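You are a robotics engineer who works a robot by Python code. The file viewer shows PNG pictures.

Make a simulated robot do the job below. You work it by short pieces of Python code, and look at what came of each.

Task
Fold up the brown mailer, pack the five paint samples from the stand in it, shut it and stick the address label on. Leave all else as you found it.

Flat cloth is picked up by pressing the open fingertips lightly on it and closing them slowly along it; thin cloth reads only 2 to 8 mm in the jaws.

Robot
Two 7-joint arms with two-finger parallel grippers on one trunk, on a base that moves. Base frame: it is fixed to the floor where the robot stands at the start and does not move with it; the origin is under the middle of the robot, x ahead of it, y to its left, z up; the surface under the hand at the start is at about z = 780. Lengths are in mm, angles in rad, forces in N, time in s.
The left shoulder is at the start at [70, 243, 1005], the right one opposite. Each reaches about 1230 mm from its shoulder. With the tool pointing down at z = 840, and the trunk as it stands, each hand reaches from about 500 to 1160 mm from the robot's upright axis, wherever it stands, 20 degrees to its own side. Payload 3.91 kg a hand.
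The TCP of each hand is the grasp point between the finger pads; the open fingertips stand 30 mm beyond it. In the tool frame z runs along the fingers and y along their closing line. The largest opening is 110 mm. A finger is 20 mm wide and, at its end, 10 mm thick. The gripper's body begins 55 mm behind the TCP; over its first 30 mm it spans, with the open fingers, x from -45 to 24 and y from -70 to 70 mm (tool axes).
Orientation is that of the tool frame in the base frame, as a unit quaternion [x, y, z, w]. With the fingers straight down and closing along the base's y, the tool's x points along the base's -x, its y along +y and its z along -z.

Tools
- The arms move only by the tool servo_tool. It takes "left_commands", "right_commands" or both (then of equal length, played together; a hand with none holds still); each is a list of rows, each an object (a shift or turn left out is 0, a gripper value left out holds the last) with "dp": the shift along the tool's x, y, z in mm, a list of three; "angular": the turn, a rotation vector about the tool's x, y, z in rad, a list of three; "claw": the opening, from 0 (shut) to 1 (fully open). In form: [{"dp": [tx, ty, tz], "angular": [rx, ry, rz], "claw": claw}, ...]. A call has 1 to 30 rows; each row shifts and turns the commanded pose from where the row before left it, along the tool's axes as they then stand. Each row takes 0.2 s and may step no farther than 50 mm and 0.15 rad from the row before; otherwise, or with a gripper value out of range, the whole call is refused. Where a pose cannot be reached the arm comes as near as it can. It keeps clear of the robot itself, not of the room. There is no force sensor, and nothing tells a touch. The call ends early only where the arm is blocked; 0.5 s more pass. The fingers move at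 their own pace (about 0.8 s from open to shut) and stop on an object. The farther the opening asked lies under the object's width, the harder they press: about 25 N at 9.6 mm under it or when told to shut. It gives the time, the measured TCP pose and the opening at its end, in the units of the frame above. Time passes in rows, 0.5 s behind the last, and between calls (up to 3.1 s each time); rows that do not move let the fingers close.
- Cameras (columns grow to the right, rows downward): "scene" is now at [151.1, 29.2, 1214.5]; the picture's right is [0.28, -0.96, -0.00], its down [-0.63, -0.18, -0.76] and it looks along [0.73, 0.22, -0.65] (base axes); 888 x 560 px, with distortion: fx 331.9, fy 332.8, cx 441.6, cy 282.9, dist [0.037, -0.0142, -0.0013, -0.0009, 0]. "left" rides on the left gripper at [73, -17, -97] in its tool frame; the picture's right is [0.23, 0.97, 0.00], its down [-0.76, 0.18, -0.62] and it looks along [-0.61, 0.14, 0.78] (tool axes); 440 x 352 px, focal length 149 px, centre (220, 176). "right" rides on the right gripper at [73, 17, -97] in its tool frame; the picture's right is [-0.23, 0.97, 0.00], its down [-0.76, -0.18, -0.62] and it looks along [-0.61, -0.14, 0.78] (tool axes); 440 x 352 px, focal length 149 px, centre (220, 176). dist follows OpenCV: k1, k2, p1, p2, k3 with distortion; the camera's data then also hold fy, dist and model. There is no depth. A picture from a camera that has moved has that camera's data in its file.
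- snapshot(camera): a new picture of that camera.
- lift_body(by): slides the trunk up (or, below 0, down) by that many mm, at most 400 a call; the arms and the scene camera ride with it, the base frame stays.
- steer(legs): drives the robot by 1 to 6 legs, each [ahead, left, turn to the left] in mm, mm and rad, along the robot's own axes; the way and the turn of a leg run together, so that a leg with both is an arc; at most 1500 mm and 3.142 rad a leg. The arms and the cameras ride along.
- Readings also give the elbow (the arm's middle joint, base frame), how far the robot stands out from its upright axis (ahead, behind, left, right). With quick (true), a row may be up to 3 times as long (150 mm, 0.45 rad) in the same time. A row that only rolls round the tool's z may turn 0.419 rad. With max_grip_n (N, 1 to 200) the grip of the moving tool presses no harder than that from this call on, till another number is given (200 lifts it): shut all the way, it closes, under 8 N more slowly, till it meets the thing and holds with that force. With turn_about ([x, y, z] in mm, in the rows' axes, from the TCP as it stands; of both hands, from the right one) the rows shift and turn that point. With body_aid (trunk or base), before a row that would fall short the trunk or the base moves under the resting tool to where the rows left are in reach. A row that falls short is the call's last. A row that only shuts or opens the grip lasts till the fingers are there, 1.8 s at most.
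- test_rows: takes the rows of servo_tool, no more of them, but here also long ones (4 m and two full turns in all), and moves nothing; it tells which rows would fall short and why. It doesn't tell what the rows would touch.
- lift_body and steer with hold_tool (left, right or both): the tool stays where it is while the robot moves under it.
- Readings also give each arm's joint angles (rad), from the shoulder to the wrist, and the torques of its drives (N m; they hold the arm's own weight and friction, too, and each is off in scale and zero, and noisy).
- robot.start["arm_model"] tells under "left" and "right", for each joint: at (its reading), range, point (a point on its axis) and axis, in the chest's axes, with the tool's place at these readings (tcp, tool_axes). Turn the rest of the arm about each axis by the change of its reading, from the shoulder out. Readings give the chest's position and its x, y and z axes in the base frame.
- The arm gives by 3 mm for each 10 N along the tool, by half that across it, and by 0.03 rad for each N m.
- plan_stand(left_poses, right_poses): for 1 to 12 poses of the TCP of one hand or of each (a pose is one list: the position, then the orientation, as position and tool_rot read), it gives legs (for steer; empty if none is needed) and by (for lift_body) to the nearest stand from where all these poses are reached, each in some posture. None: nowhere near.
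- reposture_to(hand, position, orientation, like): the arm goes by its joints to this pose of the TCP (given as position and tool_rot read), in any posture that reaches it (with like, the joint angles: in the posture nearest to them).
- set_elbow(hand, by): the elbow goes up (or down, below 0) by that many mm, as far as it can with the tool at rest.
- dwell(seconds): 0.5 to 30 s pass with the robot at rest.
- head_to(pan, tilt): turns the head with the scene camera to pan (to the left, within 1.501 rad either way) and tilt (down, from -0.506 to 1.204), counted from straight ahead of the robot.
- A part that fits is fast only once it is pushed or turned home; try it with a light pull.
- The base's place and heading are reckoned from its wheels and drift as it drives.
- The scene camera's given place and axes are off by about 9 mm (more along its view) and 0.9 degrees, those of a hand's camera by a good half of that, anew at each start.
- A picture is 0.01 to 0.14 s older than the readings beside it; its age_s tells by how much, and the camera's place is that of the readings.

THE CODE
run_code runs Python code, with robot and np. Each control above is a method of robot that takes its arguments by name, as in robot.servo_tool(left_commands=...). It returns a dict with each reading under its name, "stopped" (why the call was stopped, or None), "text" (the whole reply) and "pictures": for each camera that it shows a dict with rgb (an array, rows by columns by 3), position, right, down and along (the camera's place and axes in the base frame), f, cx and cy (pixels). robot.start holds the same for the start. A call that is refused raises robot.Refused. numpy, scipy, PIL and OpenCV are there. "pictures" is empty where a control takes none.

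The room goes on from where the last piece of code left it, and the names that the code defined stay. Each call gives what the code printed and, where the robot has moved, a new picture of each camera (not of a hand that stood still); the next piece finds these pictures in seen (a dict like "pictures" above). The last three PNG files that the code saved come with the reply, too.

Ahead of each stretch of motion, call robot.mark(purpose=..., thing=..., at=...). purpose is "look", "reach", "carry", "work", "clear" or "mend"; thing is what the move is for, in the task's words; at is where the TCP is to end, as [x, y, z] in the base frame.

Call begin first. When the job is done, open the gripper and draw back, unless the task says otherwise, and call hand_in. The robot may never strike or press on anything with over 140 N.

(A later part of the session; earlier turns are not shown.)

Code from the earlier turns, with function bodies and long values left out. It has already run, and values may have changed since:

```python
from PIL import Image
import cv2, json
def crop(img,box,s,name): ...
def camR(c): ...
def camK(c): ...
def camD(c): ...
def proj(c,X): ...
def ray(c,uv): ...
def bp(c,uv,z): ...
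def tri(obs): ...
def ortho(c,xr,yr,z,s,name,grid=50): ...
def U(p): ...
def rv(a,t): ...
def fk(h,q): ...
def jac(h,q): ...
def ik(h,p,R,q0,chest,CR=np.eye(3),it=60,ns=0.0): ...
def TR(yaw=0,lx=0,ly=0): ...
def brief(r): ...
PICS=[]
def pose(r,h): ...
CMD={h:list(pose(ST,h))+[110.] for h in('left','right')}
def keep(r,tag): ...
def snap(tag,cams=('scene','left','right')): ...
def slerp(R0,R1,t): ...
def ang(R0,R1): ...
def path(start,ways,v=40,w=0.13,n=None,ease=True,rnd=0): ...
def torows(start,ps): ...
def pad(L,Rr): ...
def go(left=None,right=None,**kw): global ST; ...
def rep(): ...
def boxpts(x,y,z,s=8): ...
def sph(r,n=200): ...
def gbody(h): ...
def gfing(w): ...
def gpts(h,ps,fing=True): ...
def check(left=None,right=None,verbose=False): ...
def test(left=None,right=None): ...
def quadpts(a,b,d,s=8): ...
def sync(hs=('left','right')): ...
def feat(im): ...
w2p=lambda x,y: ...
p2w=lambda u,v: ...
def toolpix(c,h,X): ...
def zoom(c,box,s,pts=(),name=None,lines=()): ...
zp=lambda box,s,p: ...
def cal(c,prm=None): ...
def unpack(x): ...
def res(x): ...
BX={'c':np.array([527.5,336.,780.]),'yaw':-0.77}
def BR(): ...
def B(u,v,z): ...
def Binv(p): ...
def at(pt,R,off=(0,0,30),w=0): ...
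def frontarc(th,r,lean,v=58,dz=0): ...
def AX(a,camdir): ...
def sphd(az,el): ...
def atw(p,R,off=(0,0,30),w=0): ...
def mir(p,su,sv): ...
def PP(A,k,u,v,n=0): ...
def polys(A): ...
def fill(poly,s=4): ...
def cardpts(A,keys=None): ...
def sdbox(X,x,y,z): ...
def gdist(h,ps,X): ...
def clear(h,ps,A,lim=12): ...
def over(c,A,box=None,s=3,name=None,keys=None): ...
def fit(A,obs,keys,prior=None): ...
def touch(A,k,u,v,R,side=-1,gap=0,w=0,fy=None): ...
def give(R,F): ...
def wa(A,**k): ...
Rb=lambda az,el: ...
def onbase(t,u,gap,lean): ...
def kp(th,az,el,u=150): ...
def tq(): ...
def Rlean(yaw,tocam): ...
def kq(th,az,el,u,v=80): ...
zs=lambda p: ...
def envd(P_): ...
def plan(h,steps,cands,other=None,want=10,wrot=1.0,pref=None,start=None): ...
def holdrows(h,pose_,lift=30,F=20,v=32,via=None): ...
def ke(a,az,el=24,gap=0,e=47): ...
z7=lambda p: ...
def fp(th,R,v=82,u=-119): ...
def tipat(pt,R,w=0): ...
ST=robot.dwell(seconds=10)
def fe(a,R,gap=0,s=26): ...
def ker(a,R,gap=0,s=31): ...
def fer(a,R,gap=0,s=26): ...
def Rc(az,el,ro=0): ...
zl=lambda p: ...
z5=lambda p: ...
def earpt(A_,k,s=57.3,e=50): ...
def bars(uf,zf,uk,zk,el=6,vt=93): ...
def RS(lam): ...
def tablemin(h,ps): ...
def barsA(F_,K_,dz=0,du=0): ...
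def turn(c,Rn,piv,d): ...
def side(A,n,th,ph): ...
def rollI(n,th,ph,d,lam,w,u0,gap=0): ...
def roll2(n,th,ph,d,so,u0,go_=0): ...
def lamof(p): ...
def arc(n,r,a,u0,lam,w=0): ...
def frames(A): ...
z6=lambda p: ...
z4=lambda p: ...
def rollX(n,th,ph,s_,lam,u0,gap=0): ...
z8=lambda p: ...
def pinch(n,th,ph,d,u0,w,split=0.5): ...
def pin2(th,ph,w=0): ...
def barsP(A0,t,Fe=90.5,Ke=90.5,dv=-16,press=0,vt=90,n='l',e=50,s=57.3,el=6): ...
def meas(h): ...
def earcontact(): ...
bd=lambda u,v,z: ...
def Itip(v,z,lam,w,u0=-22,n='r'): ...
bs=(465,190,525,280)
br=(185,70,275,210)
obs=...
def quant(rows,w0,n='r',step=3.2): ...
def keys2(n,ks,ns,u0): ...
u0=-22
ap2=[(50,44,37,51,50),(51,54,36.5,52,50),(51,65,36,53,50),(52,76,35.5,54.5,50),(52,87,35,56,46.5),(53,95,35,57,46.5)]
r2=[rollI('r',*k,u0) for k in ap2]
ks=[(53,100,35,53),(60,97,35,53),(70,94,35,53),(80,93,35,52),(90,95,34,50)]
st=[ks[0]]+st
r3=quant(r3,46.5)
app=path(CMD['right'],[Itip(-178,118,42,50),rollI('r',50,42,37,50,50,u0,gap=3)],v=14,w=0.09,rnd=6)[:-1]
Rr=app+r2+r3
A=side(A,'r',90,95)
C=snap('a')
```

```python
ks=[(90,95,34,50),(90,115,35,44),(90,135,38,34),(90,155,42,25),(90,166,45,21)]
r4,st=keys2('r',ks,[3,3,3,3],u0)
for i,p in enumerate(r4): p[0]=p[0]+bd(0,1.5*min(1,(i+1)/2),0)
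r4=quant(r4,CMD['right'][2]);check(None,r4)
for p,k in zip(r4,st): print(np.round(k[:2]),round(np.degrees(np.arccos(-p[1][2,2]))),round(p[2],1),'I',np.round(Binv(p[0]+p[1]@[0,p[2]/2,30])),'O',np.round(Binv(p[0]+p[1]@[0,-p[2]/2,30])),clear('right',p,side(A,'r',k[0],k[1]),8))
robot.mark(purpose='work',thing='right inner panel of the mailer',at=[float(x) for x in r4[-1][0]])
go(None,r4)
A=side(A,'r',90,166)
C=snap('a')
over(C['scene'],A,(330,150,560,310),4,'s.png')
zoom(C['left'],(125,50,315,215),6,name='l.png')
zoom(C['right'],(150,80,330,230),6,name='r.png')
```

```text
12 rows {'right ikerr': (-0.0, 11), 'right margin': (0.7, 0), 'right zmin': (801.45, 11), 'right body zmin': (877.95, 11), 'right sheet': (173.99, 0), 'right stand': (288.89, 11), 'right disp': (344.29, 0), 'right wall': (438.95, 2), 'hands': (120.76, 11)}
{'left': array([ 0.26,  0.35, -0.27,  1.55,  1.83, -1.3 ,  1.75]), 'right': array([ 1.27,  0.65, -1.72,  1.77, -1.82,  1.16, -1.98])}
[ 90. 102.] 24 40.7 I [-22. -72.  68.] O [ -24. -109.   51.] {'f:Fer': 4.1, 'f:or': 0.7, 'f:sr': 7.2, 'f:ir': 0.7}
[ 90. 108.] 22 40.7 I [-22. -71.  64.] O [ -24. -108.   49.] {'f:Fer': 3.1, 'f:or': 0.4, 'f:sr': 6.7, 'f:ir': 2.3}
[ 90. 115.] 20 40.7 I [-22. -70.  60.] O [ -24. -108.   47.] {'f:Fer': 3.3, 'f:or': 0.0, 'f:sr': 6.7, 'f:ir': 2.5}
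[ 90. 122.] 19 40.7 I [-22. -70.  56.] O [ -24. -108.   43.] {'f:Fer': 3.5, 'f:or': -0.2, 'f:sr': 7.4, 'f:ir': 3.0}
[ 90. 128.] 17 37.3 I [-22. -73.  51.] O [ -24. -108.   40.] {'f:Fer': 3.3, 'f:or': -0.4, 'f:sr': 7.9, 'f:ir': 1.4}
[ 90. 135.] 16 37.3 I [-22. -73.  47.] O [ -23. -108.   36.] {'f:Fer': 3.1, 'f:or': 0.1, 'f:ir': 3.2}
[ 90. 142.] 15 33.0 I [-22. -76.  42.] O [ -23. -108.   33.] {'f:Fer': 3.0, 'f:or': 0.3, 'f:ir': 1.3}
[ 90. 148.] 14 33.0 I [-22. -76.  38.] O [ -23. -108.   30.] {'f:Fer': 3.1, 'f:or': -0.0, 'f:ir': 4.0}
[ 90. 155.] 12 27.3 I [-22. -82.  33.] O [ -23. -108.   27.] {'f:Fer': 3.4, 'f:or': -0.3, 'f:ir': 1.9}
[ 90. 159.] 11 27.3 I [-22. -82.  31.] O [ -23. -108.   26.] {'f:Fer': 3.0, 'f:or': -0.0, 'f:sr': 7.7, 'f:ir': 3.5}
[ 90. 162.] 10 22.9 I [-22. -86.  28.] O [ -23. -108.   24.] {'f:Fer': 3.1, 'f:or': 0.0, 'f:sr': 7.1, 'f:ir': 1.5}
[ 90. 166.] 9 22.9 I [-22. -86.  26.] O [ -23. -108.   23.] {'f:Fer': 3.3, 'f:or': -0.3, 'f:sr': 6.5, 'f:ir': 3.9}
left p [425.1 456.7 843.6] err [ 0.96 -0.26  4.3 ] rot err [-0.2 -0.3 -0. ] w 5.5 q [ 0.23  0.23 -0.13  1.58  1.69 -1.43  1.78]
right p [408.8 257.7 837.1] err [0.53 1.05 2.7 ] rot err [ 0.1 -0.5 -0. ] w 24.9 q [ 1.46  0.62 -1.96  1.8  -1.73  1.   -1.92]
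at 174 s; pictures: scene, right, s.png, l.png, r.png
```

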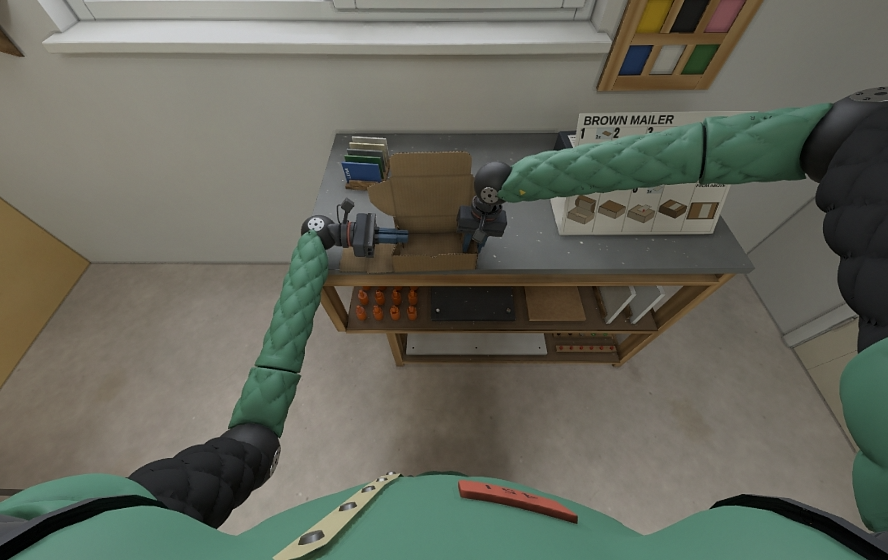

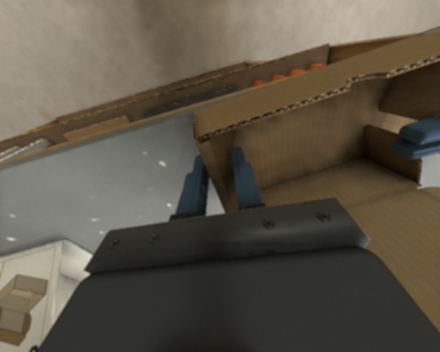

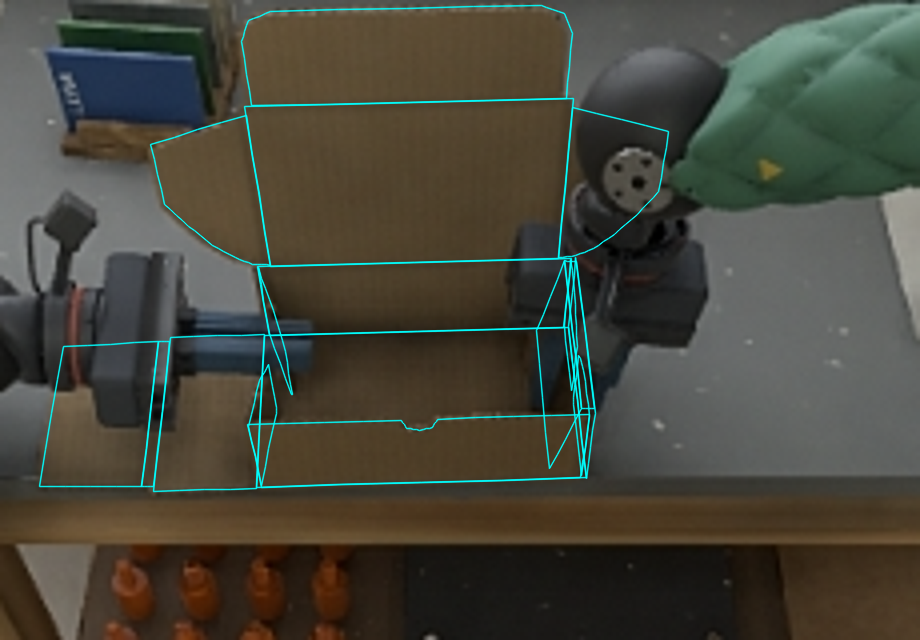

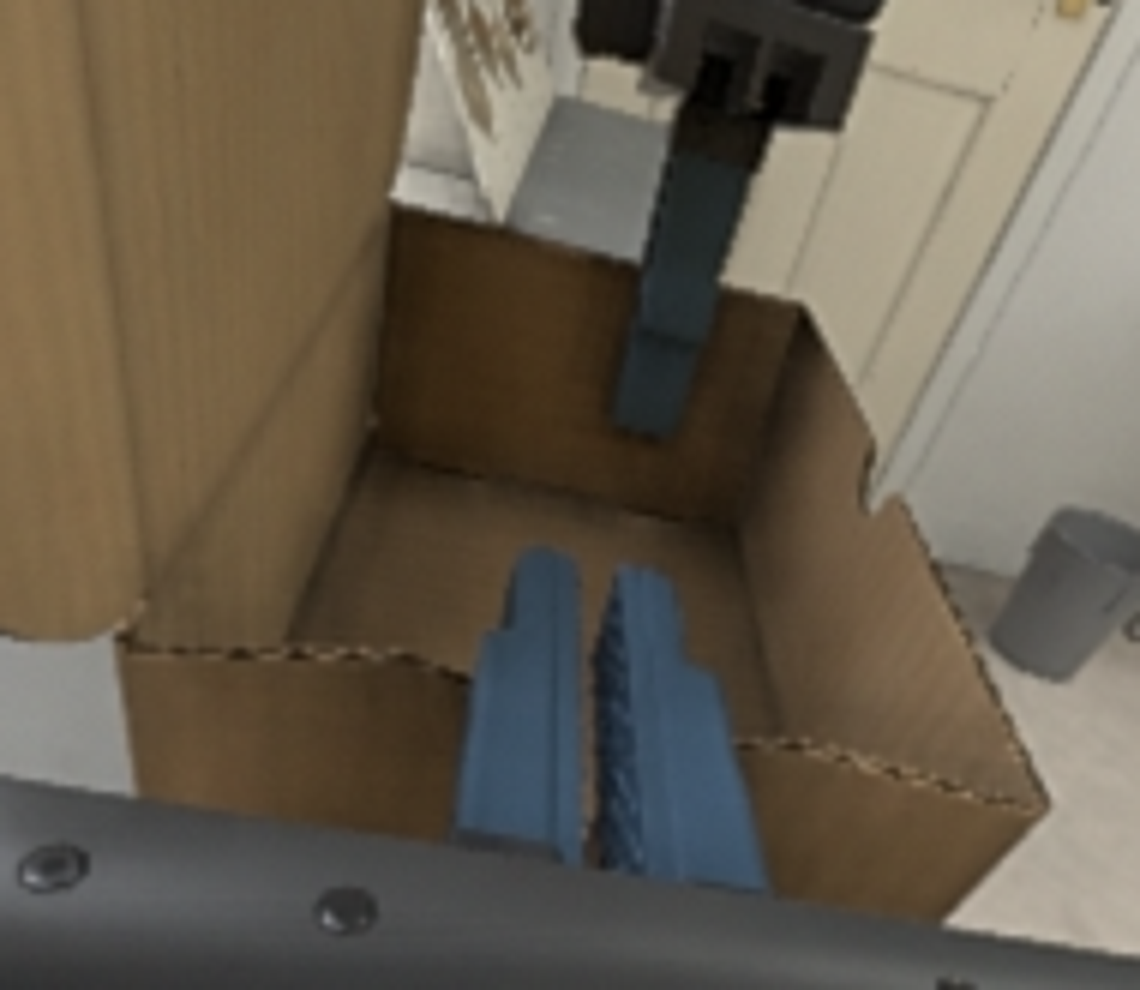

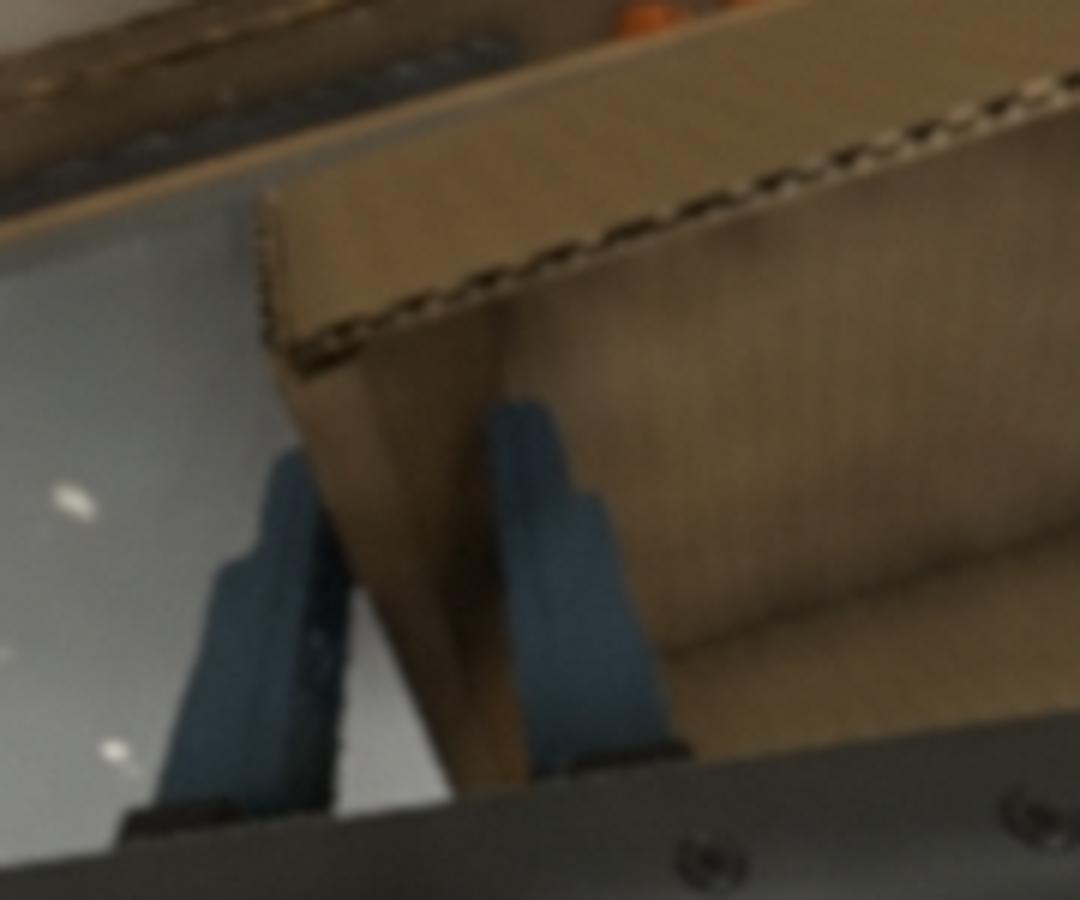

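```python
def wallpinch(n,lam,w,z=21,u0=-22,vc=105.2):
    s=1 if n=='l' else -1;R=BR()@TR(0,0,s*lam);return [B(u0,s*vc,z)-R@[0,0,30],R,w]
r5=[wallpinch('r',6.5,18.5,23,vc=99.5),wallpinch('r',4,14.5,22.5,vc=101.8),wallpinch('r',2,10.5,22,vc=103.7),wallpinch('r',0,6,22,vc=105),wallpinch('r',0,0,21,vc=105.2)]
r5+=[r5[-1]]*2
print(np.round(Binv(CMD['right'][0]+CMD['right'][1]@[0,0,30]),1))
robot.mark(purpose='work',thing='right inner panel of the mailer',at=[float(x) for x in r5[-1][0]])
go(None,r5)
A=side(A,'r',90,181)
C=snap('a')
zoom(C['left'],(170,70,270,160),10,name='l.png')
zoom(C['right'],(150,80,330,230),6,name='r.png')
```

```text
[-22.5 -97.   24.6]
left p [424.9 457.2 843.6] err [0.76 0.24 4.3 ] rot err [-0.3 -0.2  0. ] w 5.2 q [ 0.23  0.23 -0.13  1.58  1.69 -1.43  1.78]
right p [409.2 260.9 838.8] err [0.09 7.76 7.6 ] rot err [ 1.5 -0.3  0.2] w 21.6 q [ 1.49  0.56 -1.99  1.78 -1.75  1.1  -1.91]
at 176 s; pictures: scene, right, l.png, r.png
```

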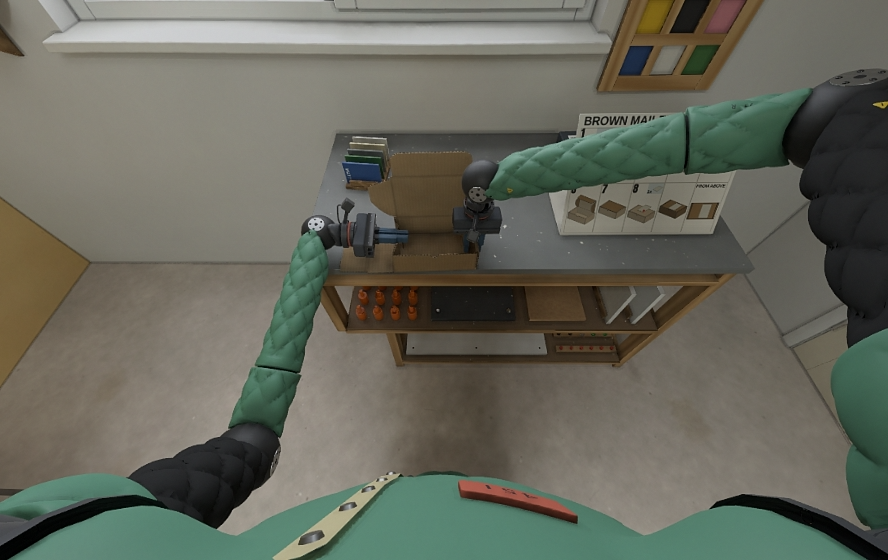

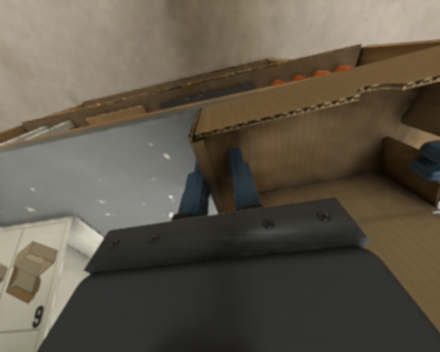

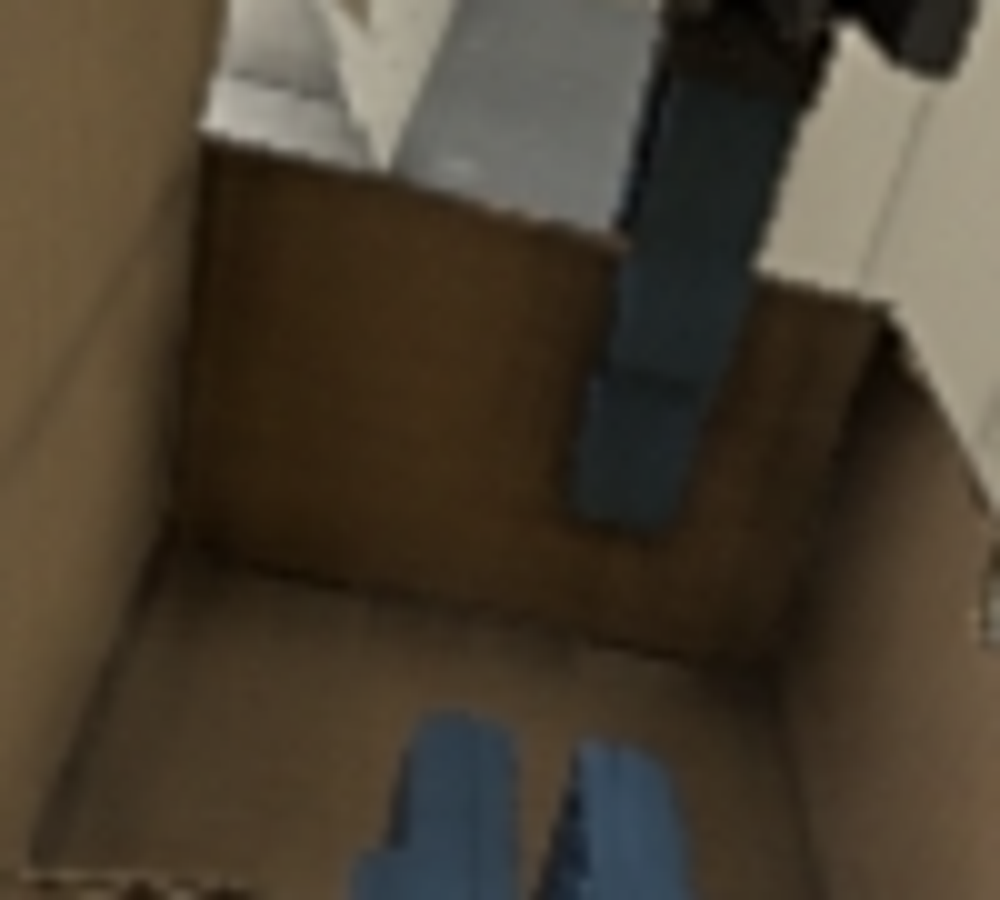

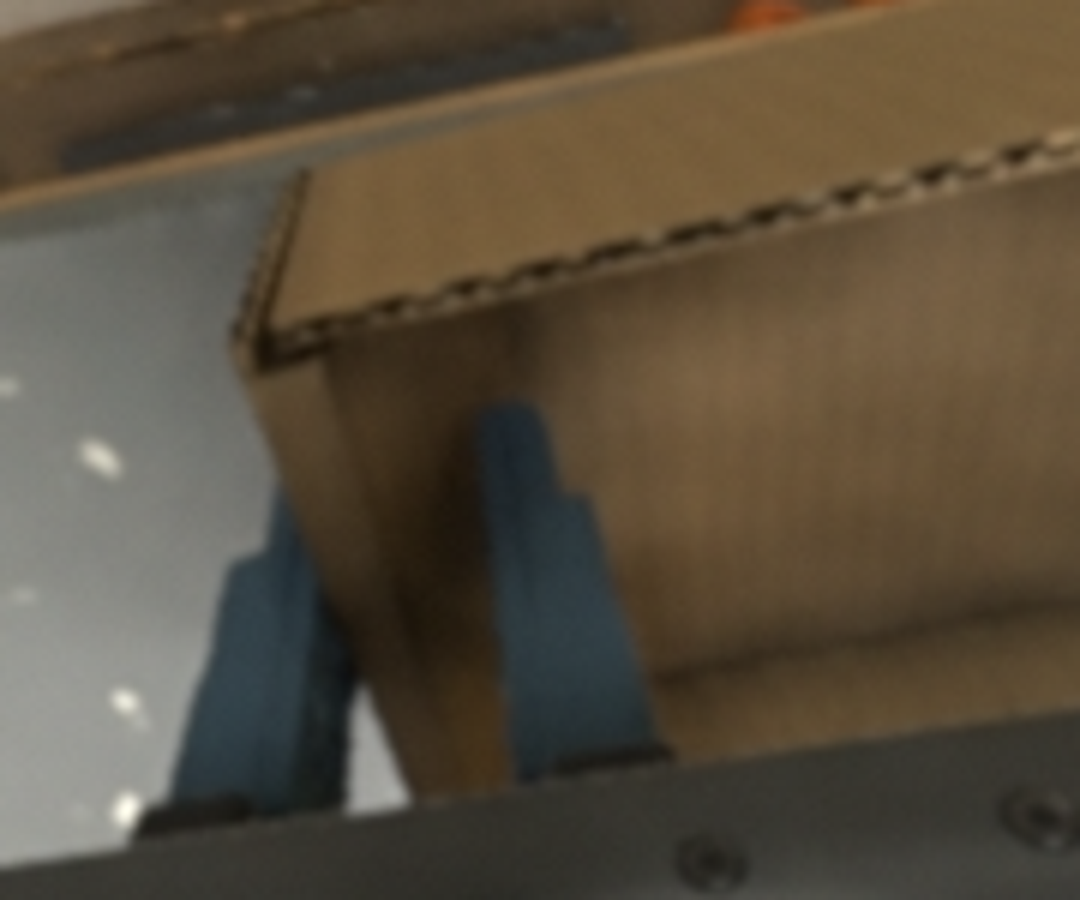

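```python
r6=[wallpinch('r',0.5,0,25.5,vc=102.8),wallpinch('r',2,0,29,vc=100.5),wallpinch('r',4,0,30.5,vc=99.8),wallpinch('r',6,0,31,vc=99.8)]
r6+=[r6[-1]]
robot.mark(purpose='work',thing='right inner panel of the mailer',at=[float(x) for x in r6[-1][0]])
go(None,r6)
C=snap('a')
zoom(C['left'],(170,70,270,160),10,name='l.png')
zoom(C['right'],(150,80,330,230),6,name='r.png')
```

```text
left p [426.1 457.9 844.7] err [1.96 0.94 5.4 ] rot err [-0.3 -0.3  0.1] w 6.0 q [ 0.23  0.23 -0.13  1.58  1.7  -1.43  1.78]
right p [408.  255.7 840. ] err [-1.03  0.29 -1.04] rot err [ 0.1 -0.2 -0.1] w 17.4 q [ 1.47  0.61 -1.97  1.8  -1.74  1.05 -1.94]
at 177 s; pictures: scene, right, l.png, r.png
```

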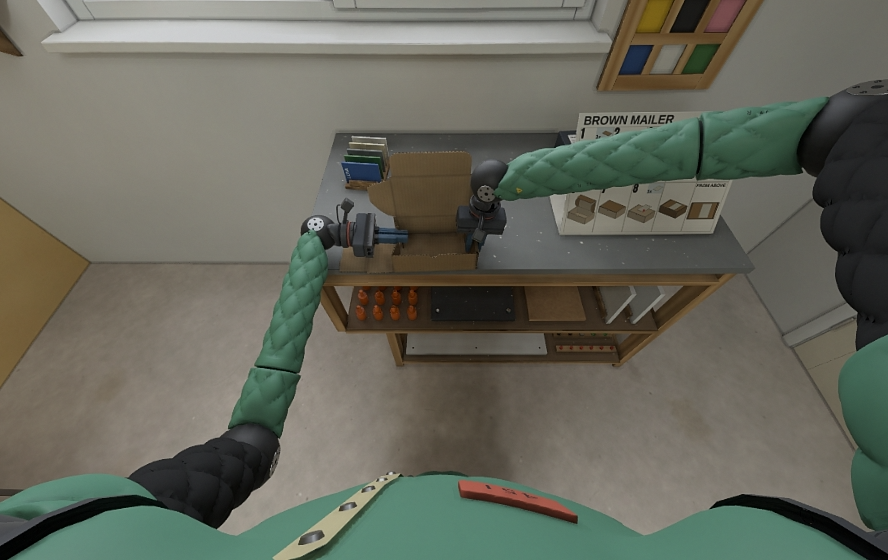

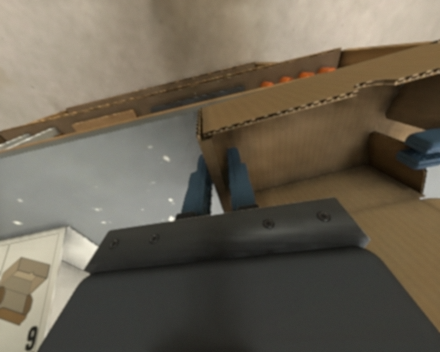

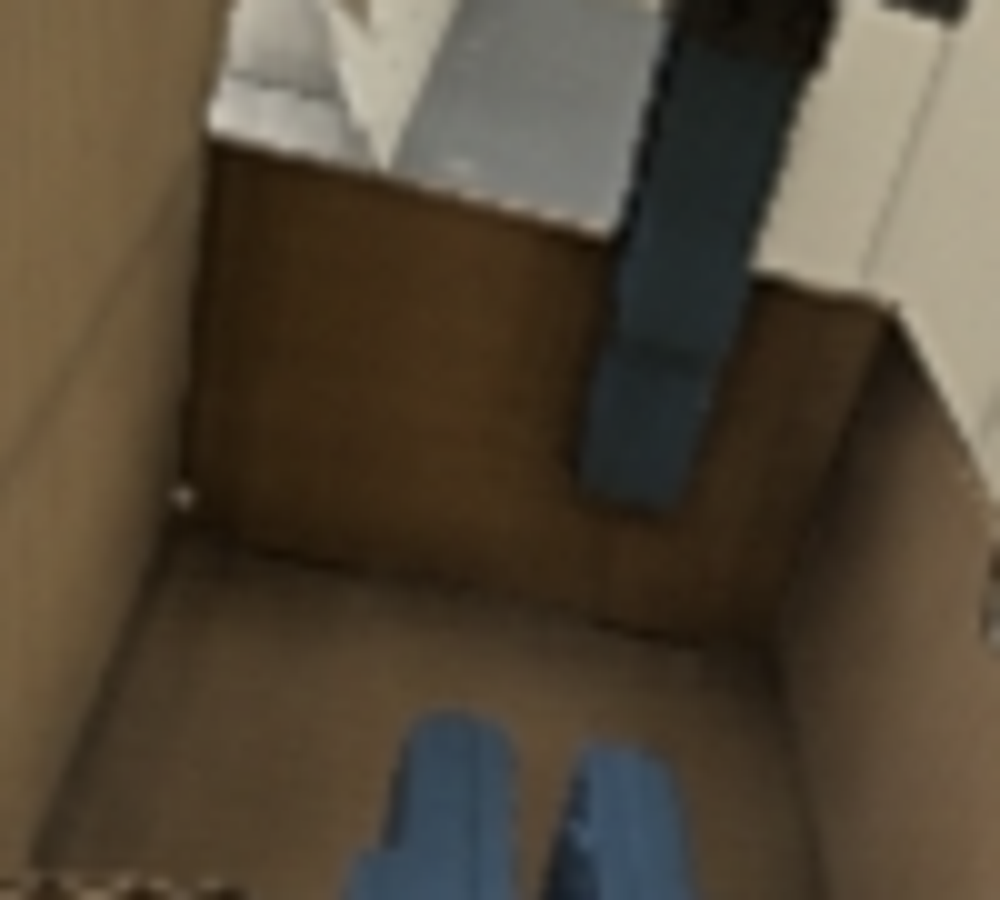

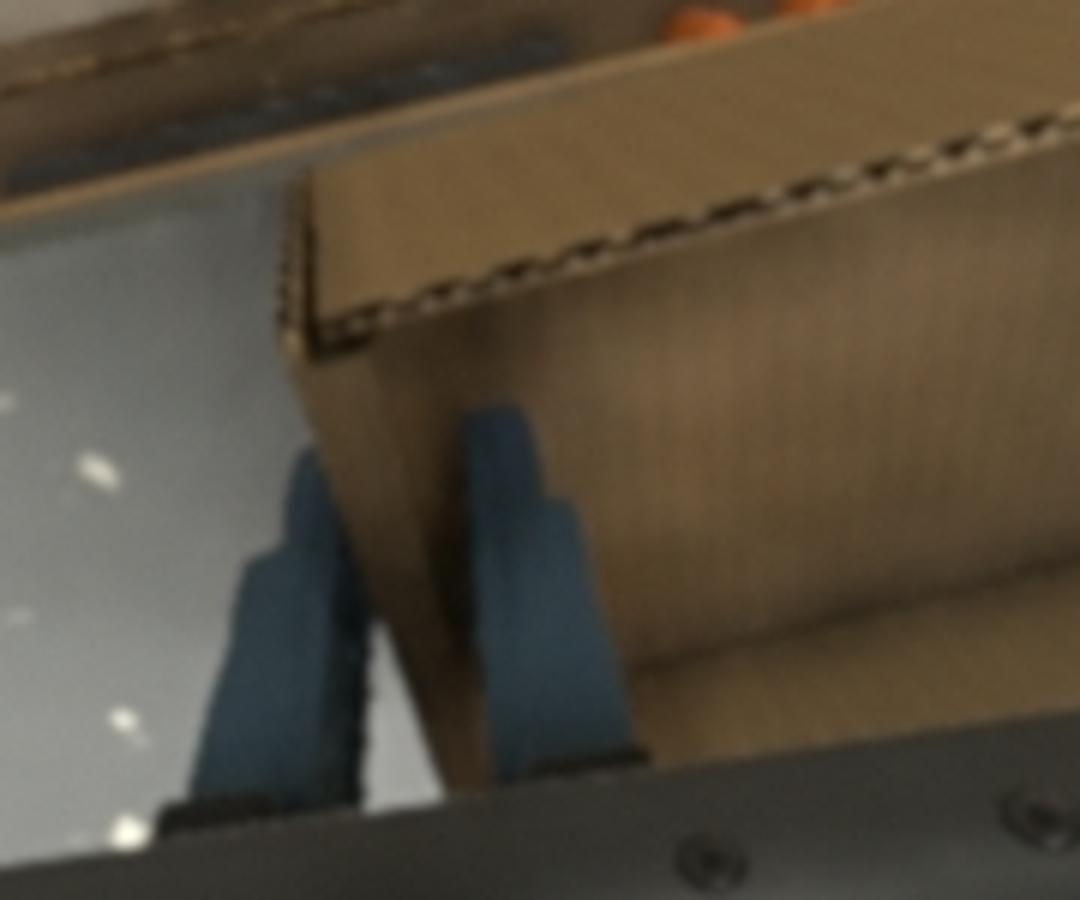

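```python
r7=[wallpinch('r',4,22,30,vc=98.6),wallpinch('r',2,27,27,vc=96.4),wallpinch('r',0.5,27,18,vc=96.2),wallpinch('r',0,27,11,vc=96.2),wallpinch('r',0,27,9.5,vc=96.4),
    wallpinch('r',0,0,9.5,vc=98.5),wallpinch('r',1,0,9.7,vc=101),wallpinch('r',2.5,0,10,vc=102.5),wallpinch('r',3,0,10,vc=103)]
print(clear('right',wallpinch('r',0,27,9.5,vc=96.2),A,20))
robot.mark(purpose='work',thing='right inner panel of the mailer',at=[float(x) for x in r7[-1][0]])
go(None,r7)
C=snap('a')
zoom(C['left'],(170,70,270,160),10,name='l.png')
zoom(C['right'],(150,80,330,230),6,name='r.png')
```

```text
{'f:base': 8.4, 'f:Fer': 4.7, 'f:Ker': 16.7, 'f:or': 1.2, 'f:sr': 1.2, 'f:ir': 8.2}
left p [424.3 458.4 843.4] err [0.16 1.44 4.1 ] rot err [-0.2 -0.2  0.1] w 6.0 q [ 0.23  0.23 -0.13  1.58  1.69 -1.43  1.79]
right p [408.9 257.8 820.1] err [-0.19  4.03 -0.06] rot err [-2.2  0.   0.2] w 9.0 q [ 1.48  0.56 -2.01  1.77 -1.76  1.09 -1.91]
at 179 s; pictures: scene, right, l.png, r.png
```

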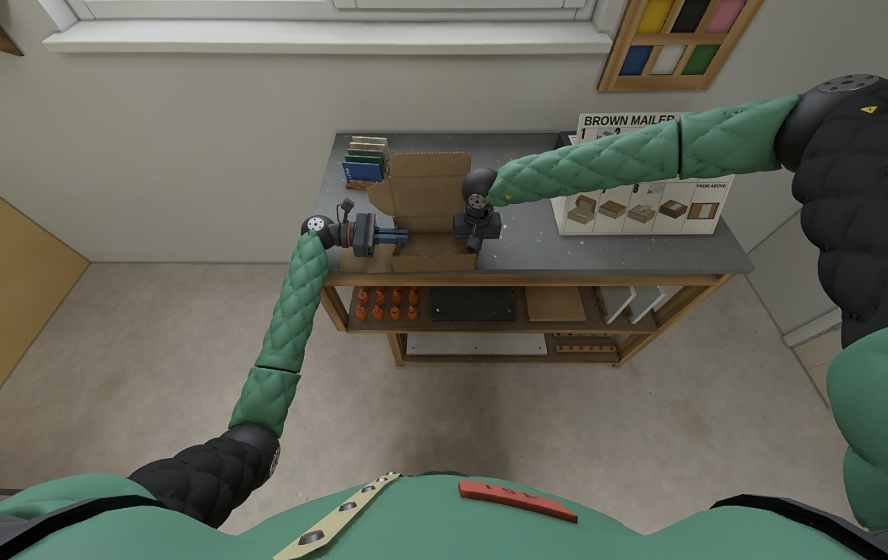

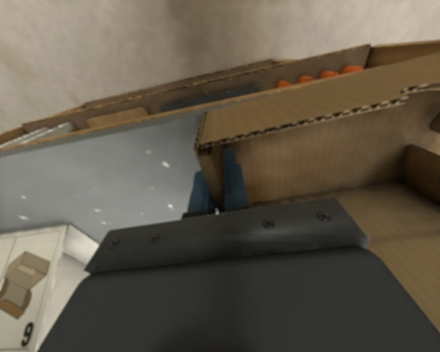

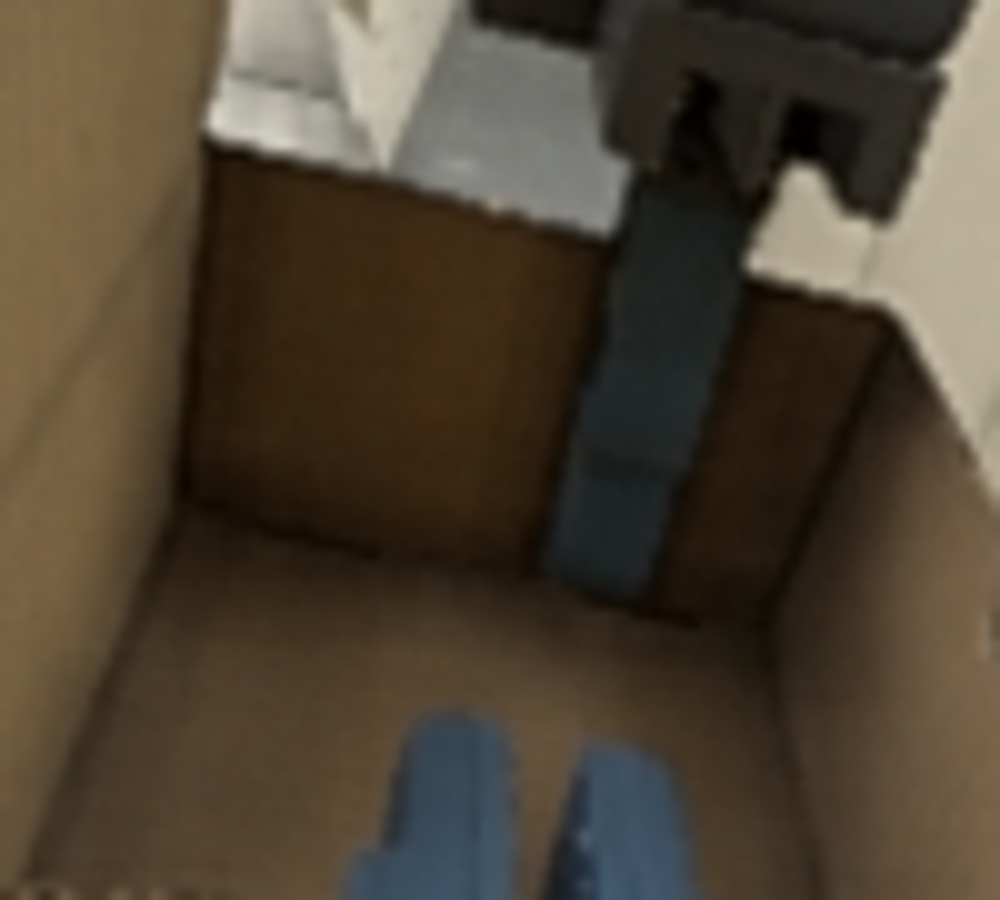

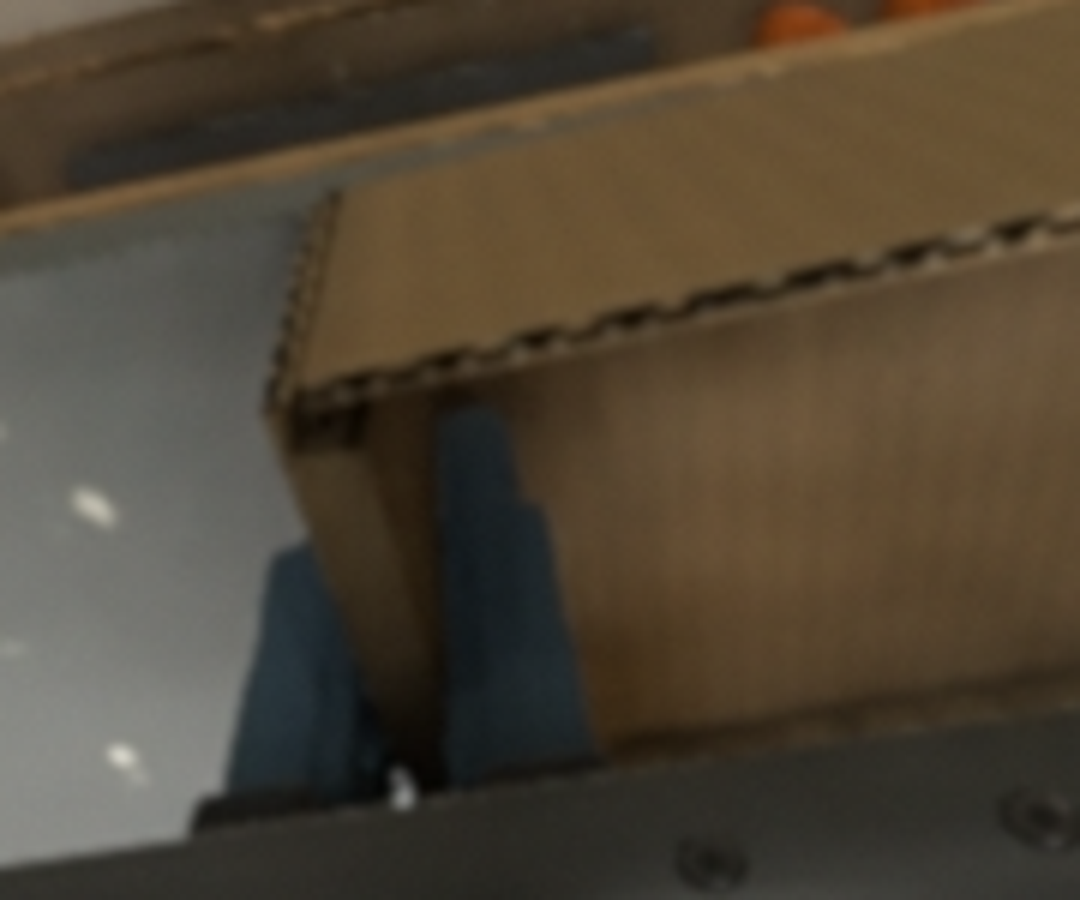

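```python
m=meas('right');print(np.round(Binv(m[0]+m[1]@[0,0,30]),1))
r8=[wallpinch('r',1,0,9.5,vc=101.5),wallpinch('r',0,13,9.5,vc=101),wallpinch('r',0,13,9.5,vc=101),wallpinch('r',0,30,11,vc=101),wallpinch('r',0,30,12,vc=101)]
robot.mark(purpose='work',thing='right inner panel of the mailer',at=[float(x) for x in r8[-1][0]])
go(None,r8)
C=snap('a')
zoom(C['left'],(170,70,270,160),10,name='l.png')
zoom(C['right'],(150,80,330,230),6,name='r.png')
```

```text
[ -22.1 -100.1    9.9]
left p [425.8 456.9 844.5] err [ 1.66 -0.06  5.2 ] rot err [-0.2 -0.3  0.2] w 5.7 q [ 0.23  0.23 -0.13  1.58  1.69 -1.43  1.78]
right p [408.4 257.5 821.2] err [-0.56  0.16 -1.  ] rot err [ 0.   0.  -0.1] w 30.2 q [ 1.48  0.55 -2.01  1.77 -1.77  1.11 -1.89]
at 181 s; pictures: scene, right, l.png, r.png
```

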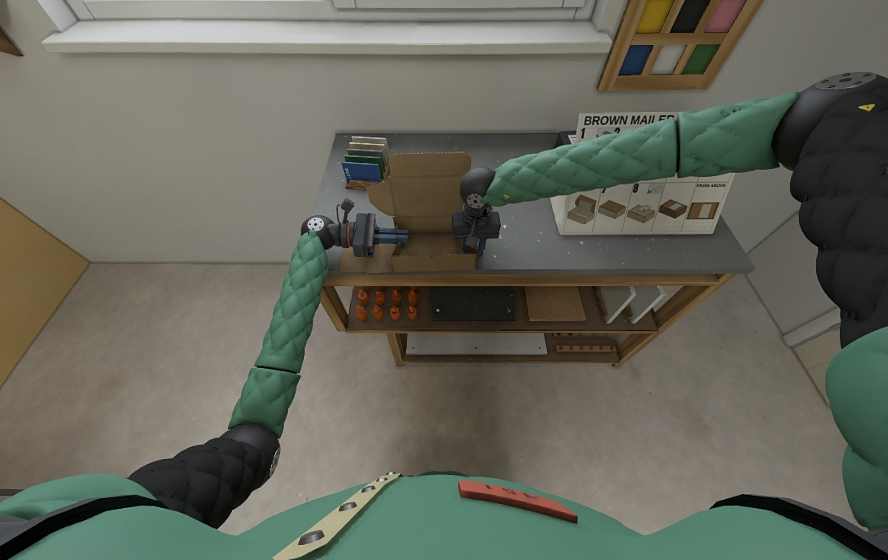

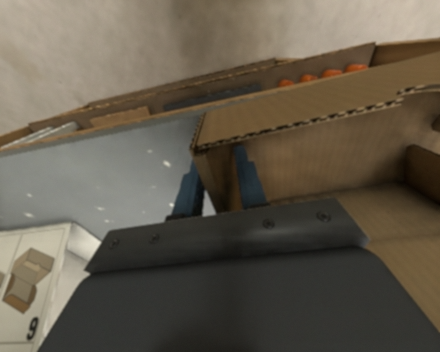

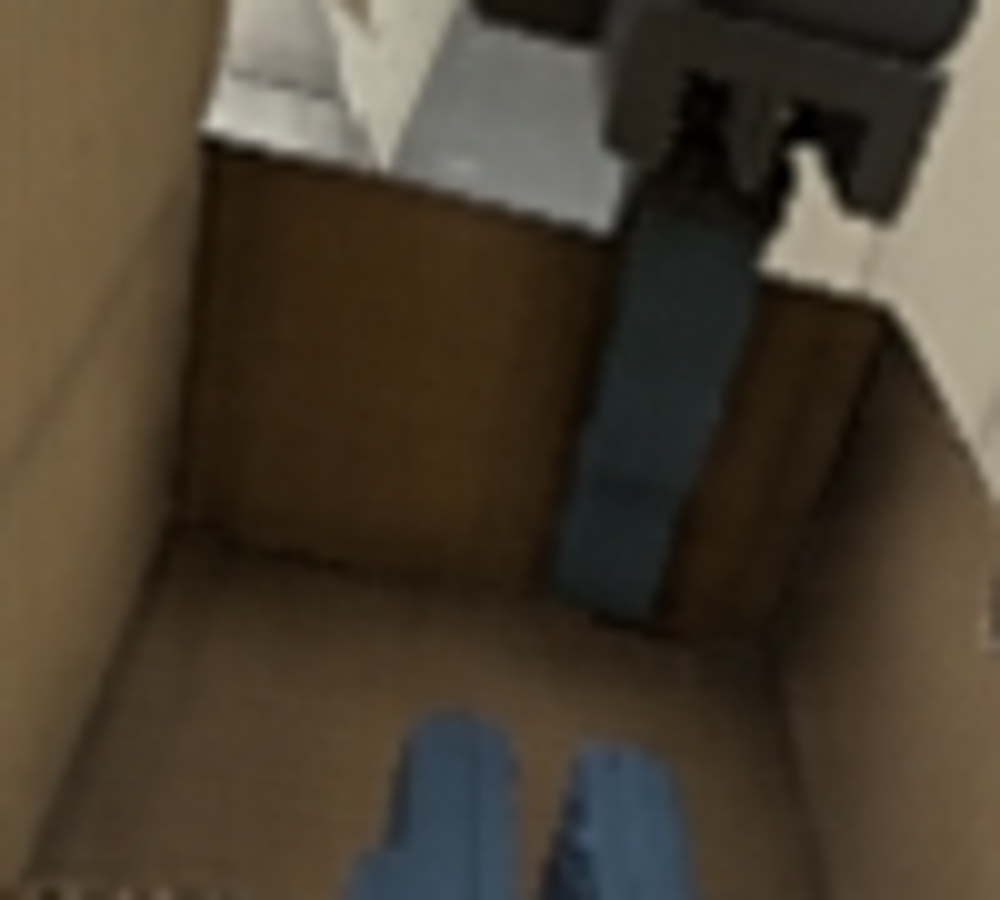

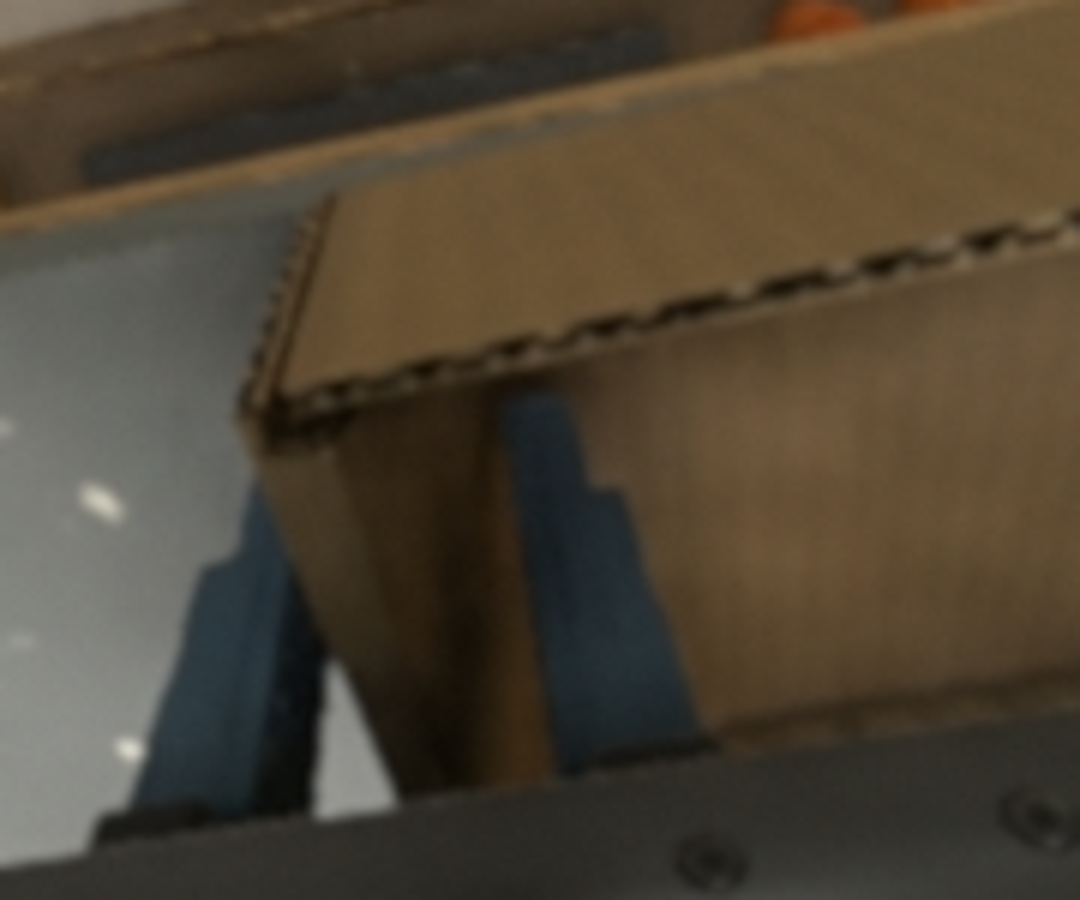

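```python
def enh(c,box,s,name=None,lo=2,hi=98,g=0.7,lines=()):
    x0,y0,x1,y1=box;im=c['rgb'][y0:y1,x0:x1].astype(float);a,b=np.percentile(im,[lo,hi]);cc=dict(c);r=c['rgb'].astype(float)
    cc['rgb']=(np.clip((r-a)/(b-a),0,1)**g*255).astype(np.uint8);return zoom(cc,box,s,name=name,lines=lines)
enh(C['right'],(180,105,260,220),10,'r.png')
enh(C['left'],(180,110,255,145),15,'l.png')
zoom(C['scene'],(440,215,500,280),12,name='s.png')
```

```text
at 181 s; pictures: r.png, l.png, s.png
```

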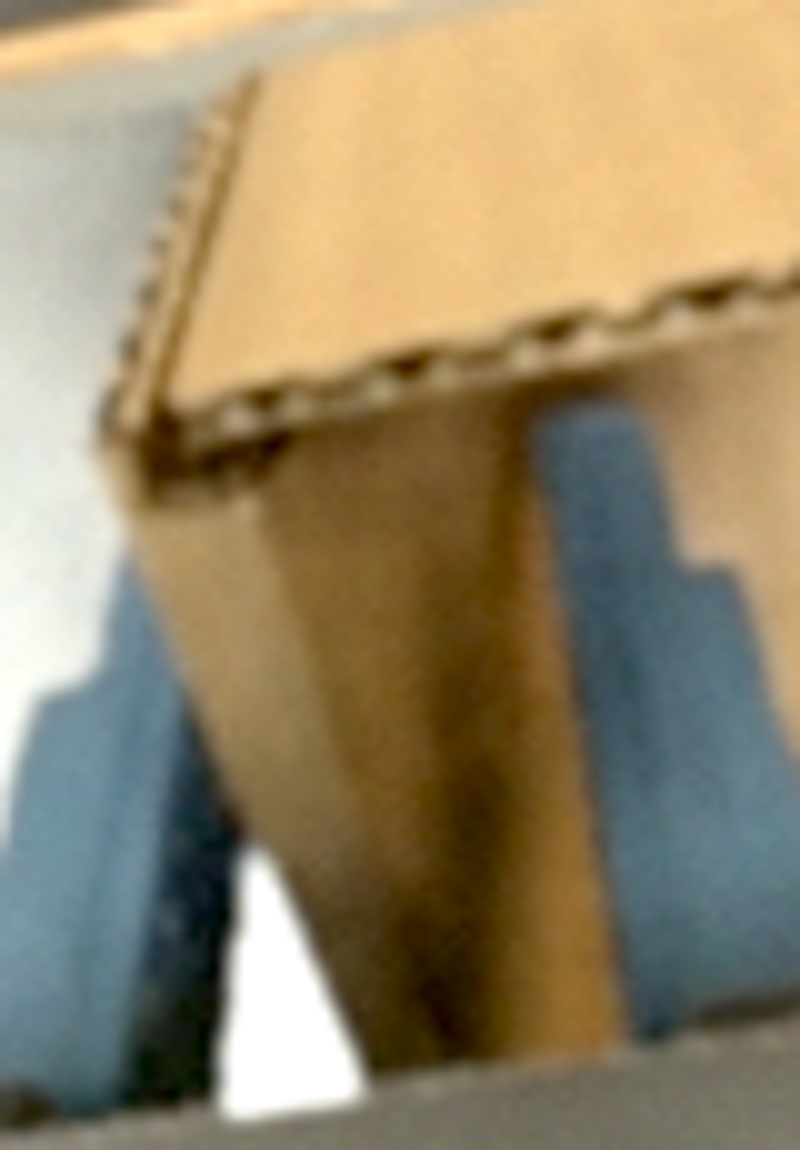

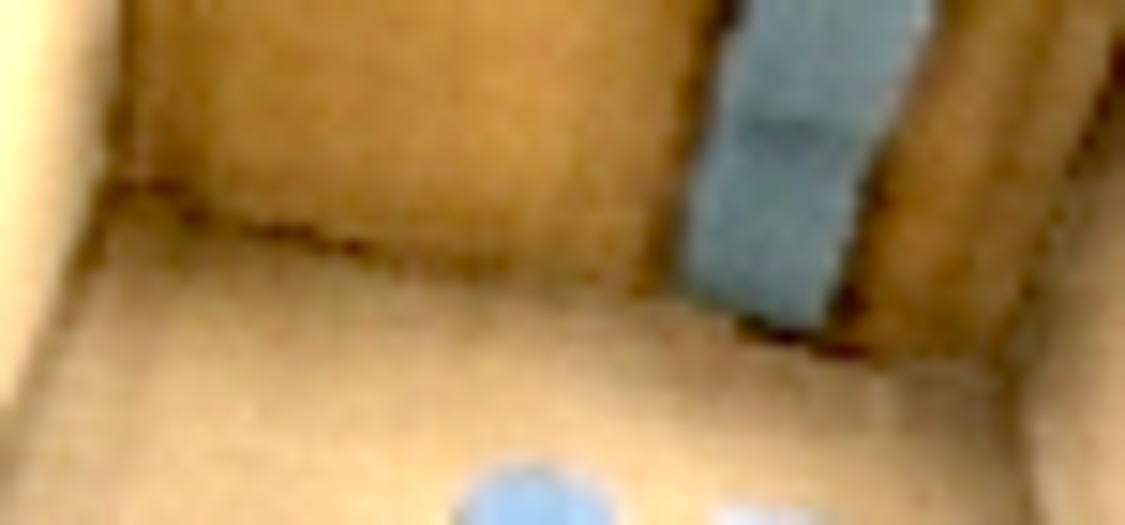

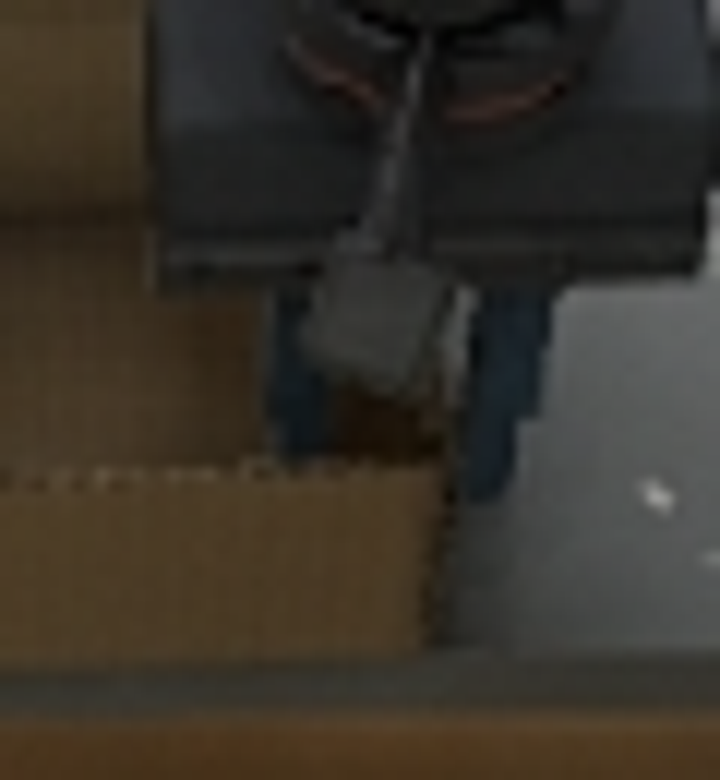

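```python
def orthoB(c,ur,vr,z,s,name=None,g=10):
    c=cal(c);us=np.arange(ur[1],ur[0],-1/s);vs=np.arange(vr[1],vr[0],-1/s);U,V=np.meshgrid(us,vs,indexing='ij')
    P_=np.stack([U,V,np.full_like(U,z)],-1)@BR().T+BX['c'];uv=proj(c,P_).astype(np.float32);im=cv2.remap(c['rgb'],uv[...,0],uv[...,1],cv2.INTER_CUBIC)
    a,b=np.percentile(im,[1,99]);im=(np.clip((im-a)/(b-a),0,1)**.8*255).astype(np.uint8)
    for v in range(int(np.ceil(vr[0]/g)*g),int(vr[1]),g):
        q=int((vr[1]-v)*s);cv2.line(im,(q,0),(q,12),(255,255,0),1);cv2.putText(im,str(v),(q-16,26),0,0.4,(255,255,0),1)
    for u in range(int(np.ceil(ur[0]/g)*g),int(ur[1]),g):
        r=int((ur[1]-u)*s);cv2.line(im,(0,r),(8,r),(255,255,0),1);cv2.putText(im,str(u),(10,r+4),0,0.4,(255,255,0),1)
    if name: Image.fromarray(im).save(name)
    return im
ims=[orthoB(PICS[i],(-75,75),(-125,-80),2.4,7) for i in(103,109,112)]
Image.fromarray(np.hstack(ims)).save('o.png')
zoom(PICS[115],(190,30,280,115),11,name='t.png')
print([(i,c_['name'],c_['tag']) for i,c_ in enumerate(PICS[:100]) if c_['name']!='scene'])
```

```text
[(1, 'right', 'start'), (2, 'left', 'start'), (4, 'left', 'stand'), (5, 'right', 'stand'), (7, 'left', 'hover'), (8, 'right', 'hover'), (10, 'left', 'down'), (11, 'right', 'down'), (13, 'left', 'front30'), (14, 'right', 'front30'), (16, 'left', 'push2'), (17, 'right', 'push2'), (19, 'left', 'front30b'), (20, 'right', 'front30b'), (22, 'left', 'back'), (23, 'right', 'back'), (25, 'left', 'slid'), (26, 'right', 'slid'), (28, 'left', 'slid2'), (29, 'right', 'slid2'), (31, 'left', 'tilt'), (32, 'right', 'tilt'), (34, 'left', 'under'), (35, 'right', 'under'), (37, 'left', 'flat'), (38, 'right', 'flat'), (40, 'left', 'K119'), (41, 'right', 'K119'), (43, 'left', 'Kfree'), (44, 'right', 'Kfree'), (46, 'left', 'Kfree2'),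 (47, 'right', 'Kfree2'), (49, 'left', 'K170'), (50, 'right', 'K170'), (52, 'left', 'Kfree3'), (53, 'right', 'Kfree3'), (55, 'left', 'Kel148'), (56, 'right', 'Kel148'), (58, 'left', 'Kelfree'), (59, 'right', 'Kelfree'), (61, 'left', 'F140'), (62, 'right', 'F140'), (64, 'left', 'F141'), (65, 'right', 'F141'), (67, 'left', 'Ffree'), (68, 'right', 'Ffree'), (70, 'left', 'Felfree'), (71, 'right', 'Felfree'), (73, 'left', 'Ker141'), (74, 'right', 'Ker141'), (76, 'left', 'Ferfree'), (77, 'right', 'Ferfree'), (79, 'left', 'bars0'), (80, 'right', 'bars0'), (82, 'left', 'bars1'), (83, 'right', 'bars1'), (85, 'left', 'bars2'), (86, 'right', 'bars2'), (88, 'left', 'bars3'), (89, 'right', 'bars3'), (91, 'left', 'or45'), (92, 'right', 'or45'), (94, 'left', 'rehold'), (95, 'right', 'rehold'), (97, 'left', 'or92'), (98, 'right', 'or92')]
at 181 s; pictures: o.png, t.png
```

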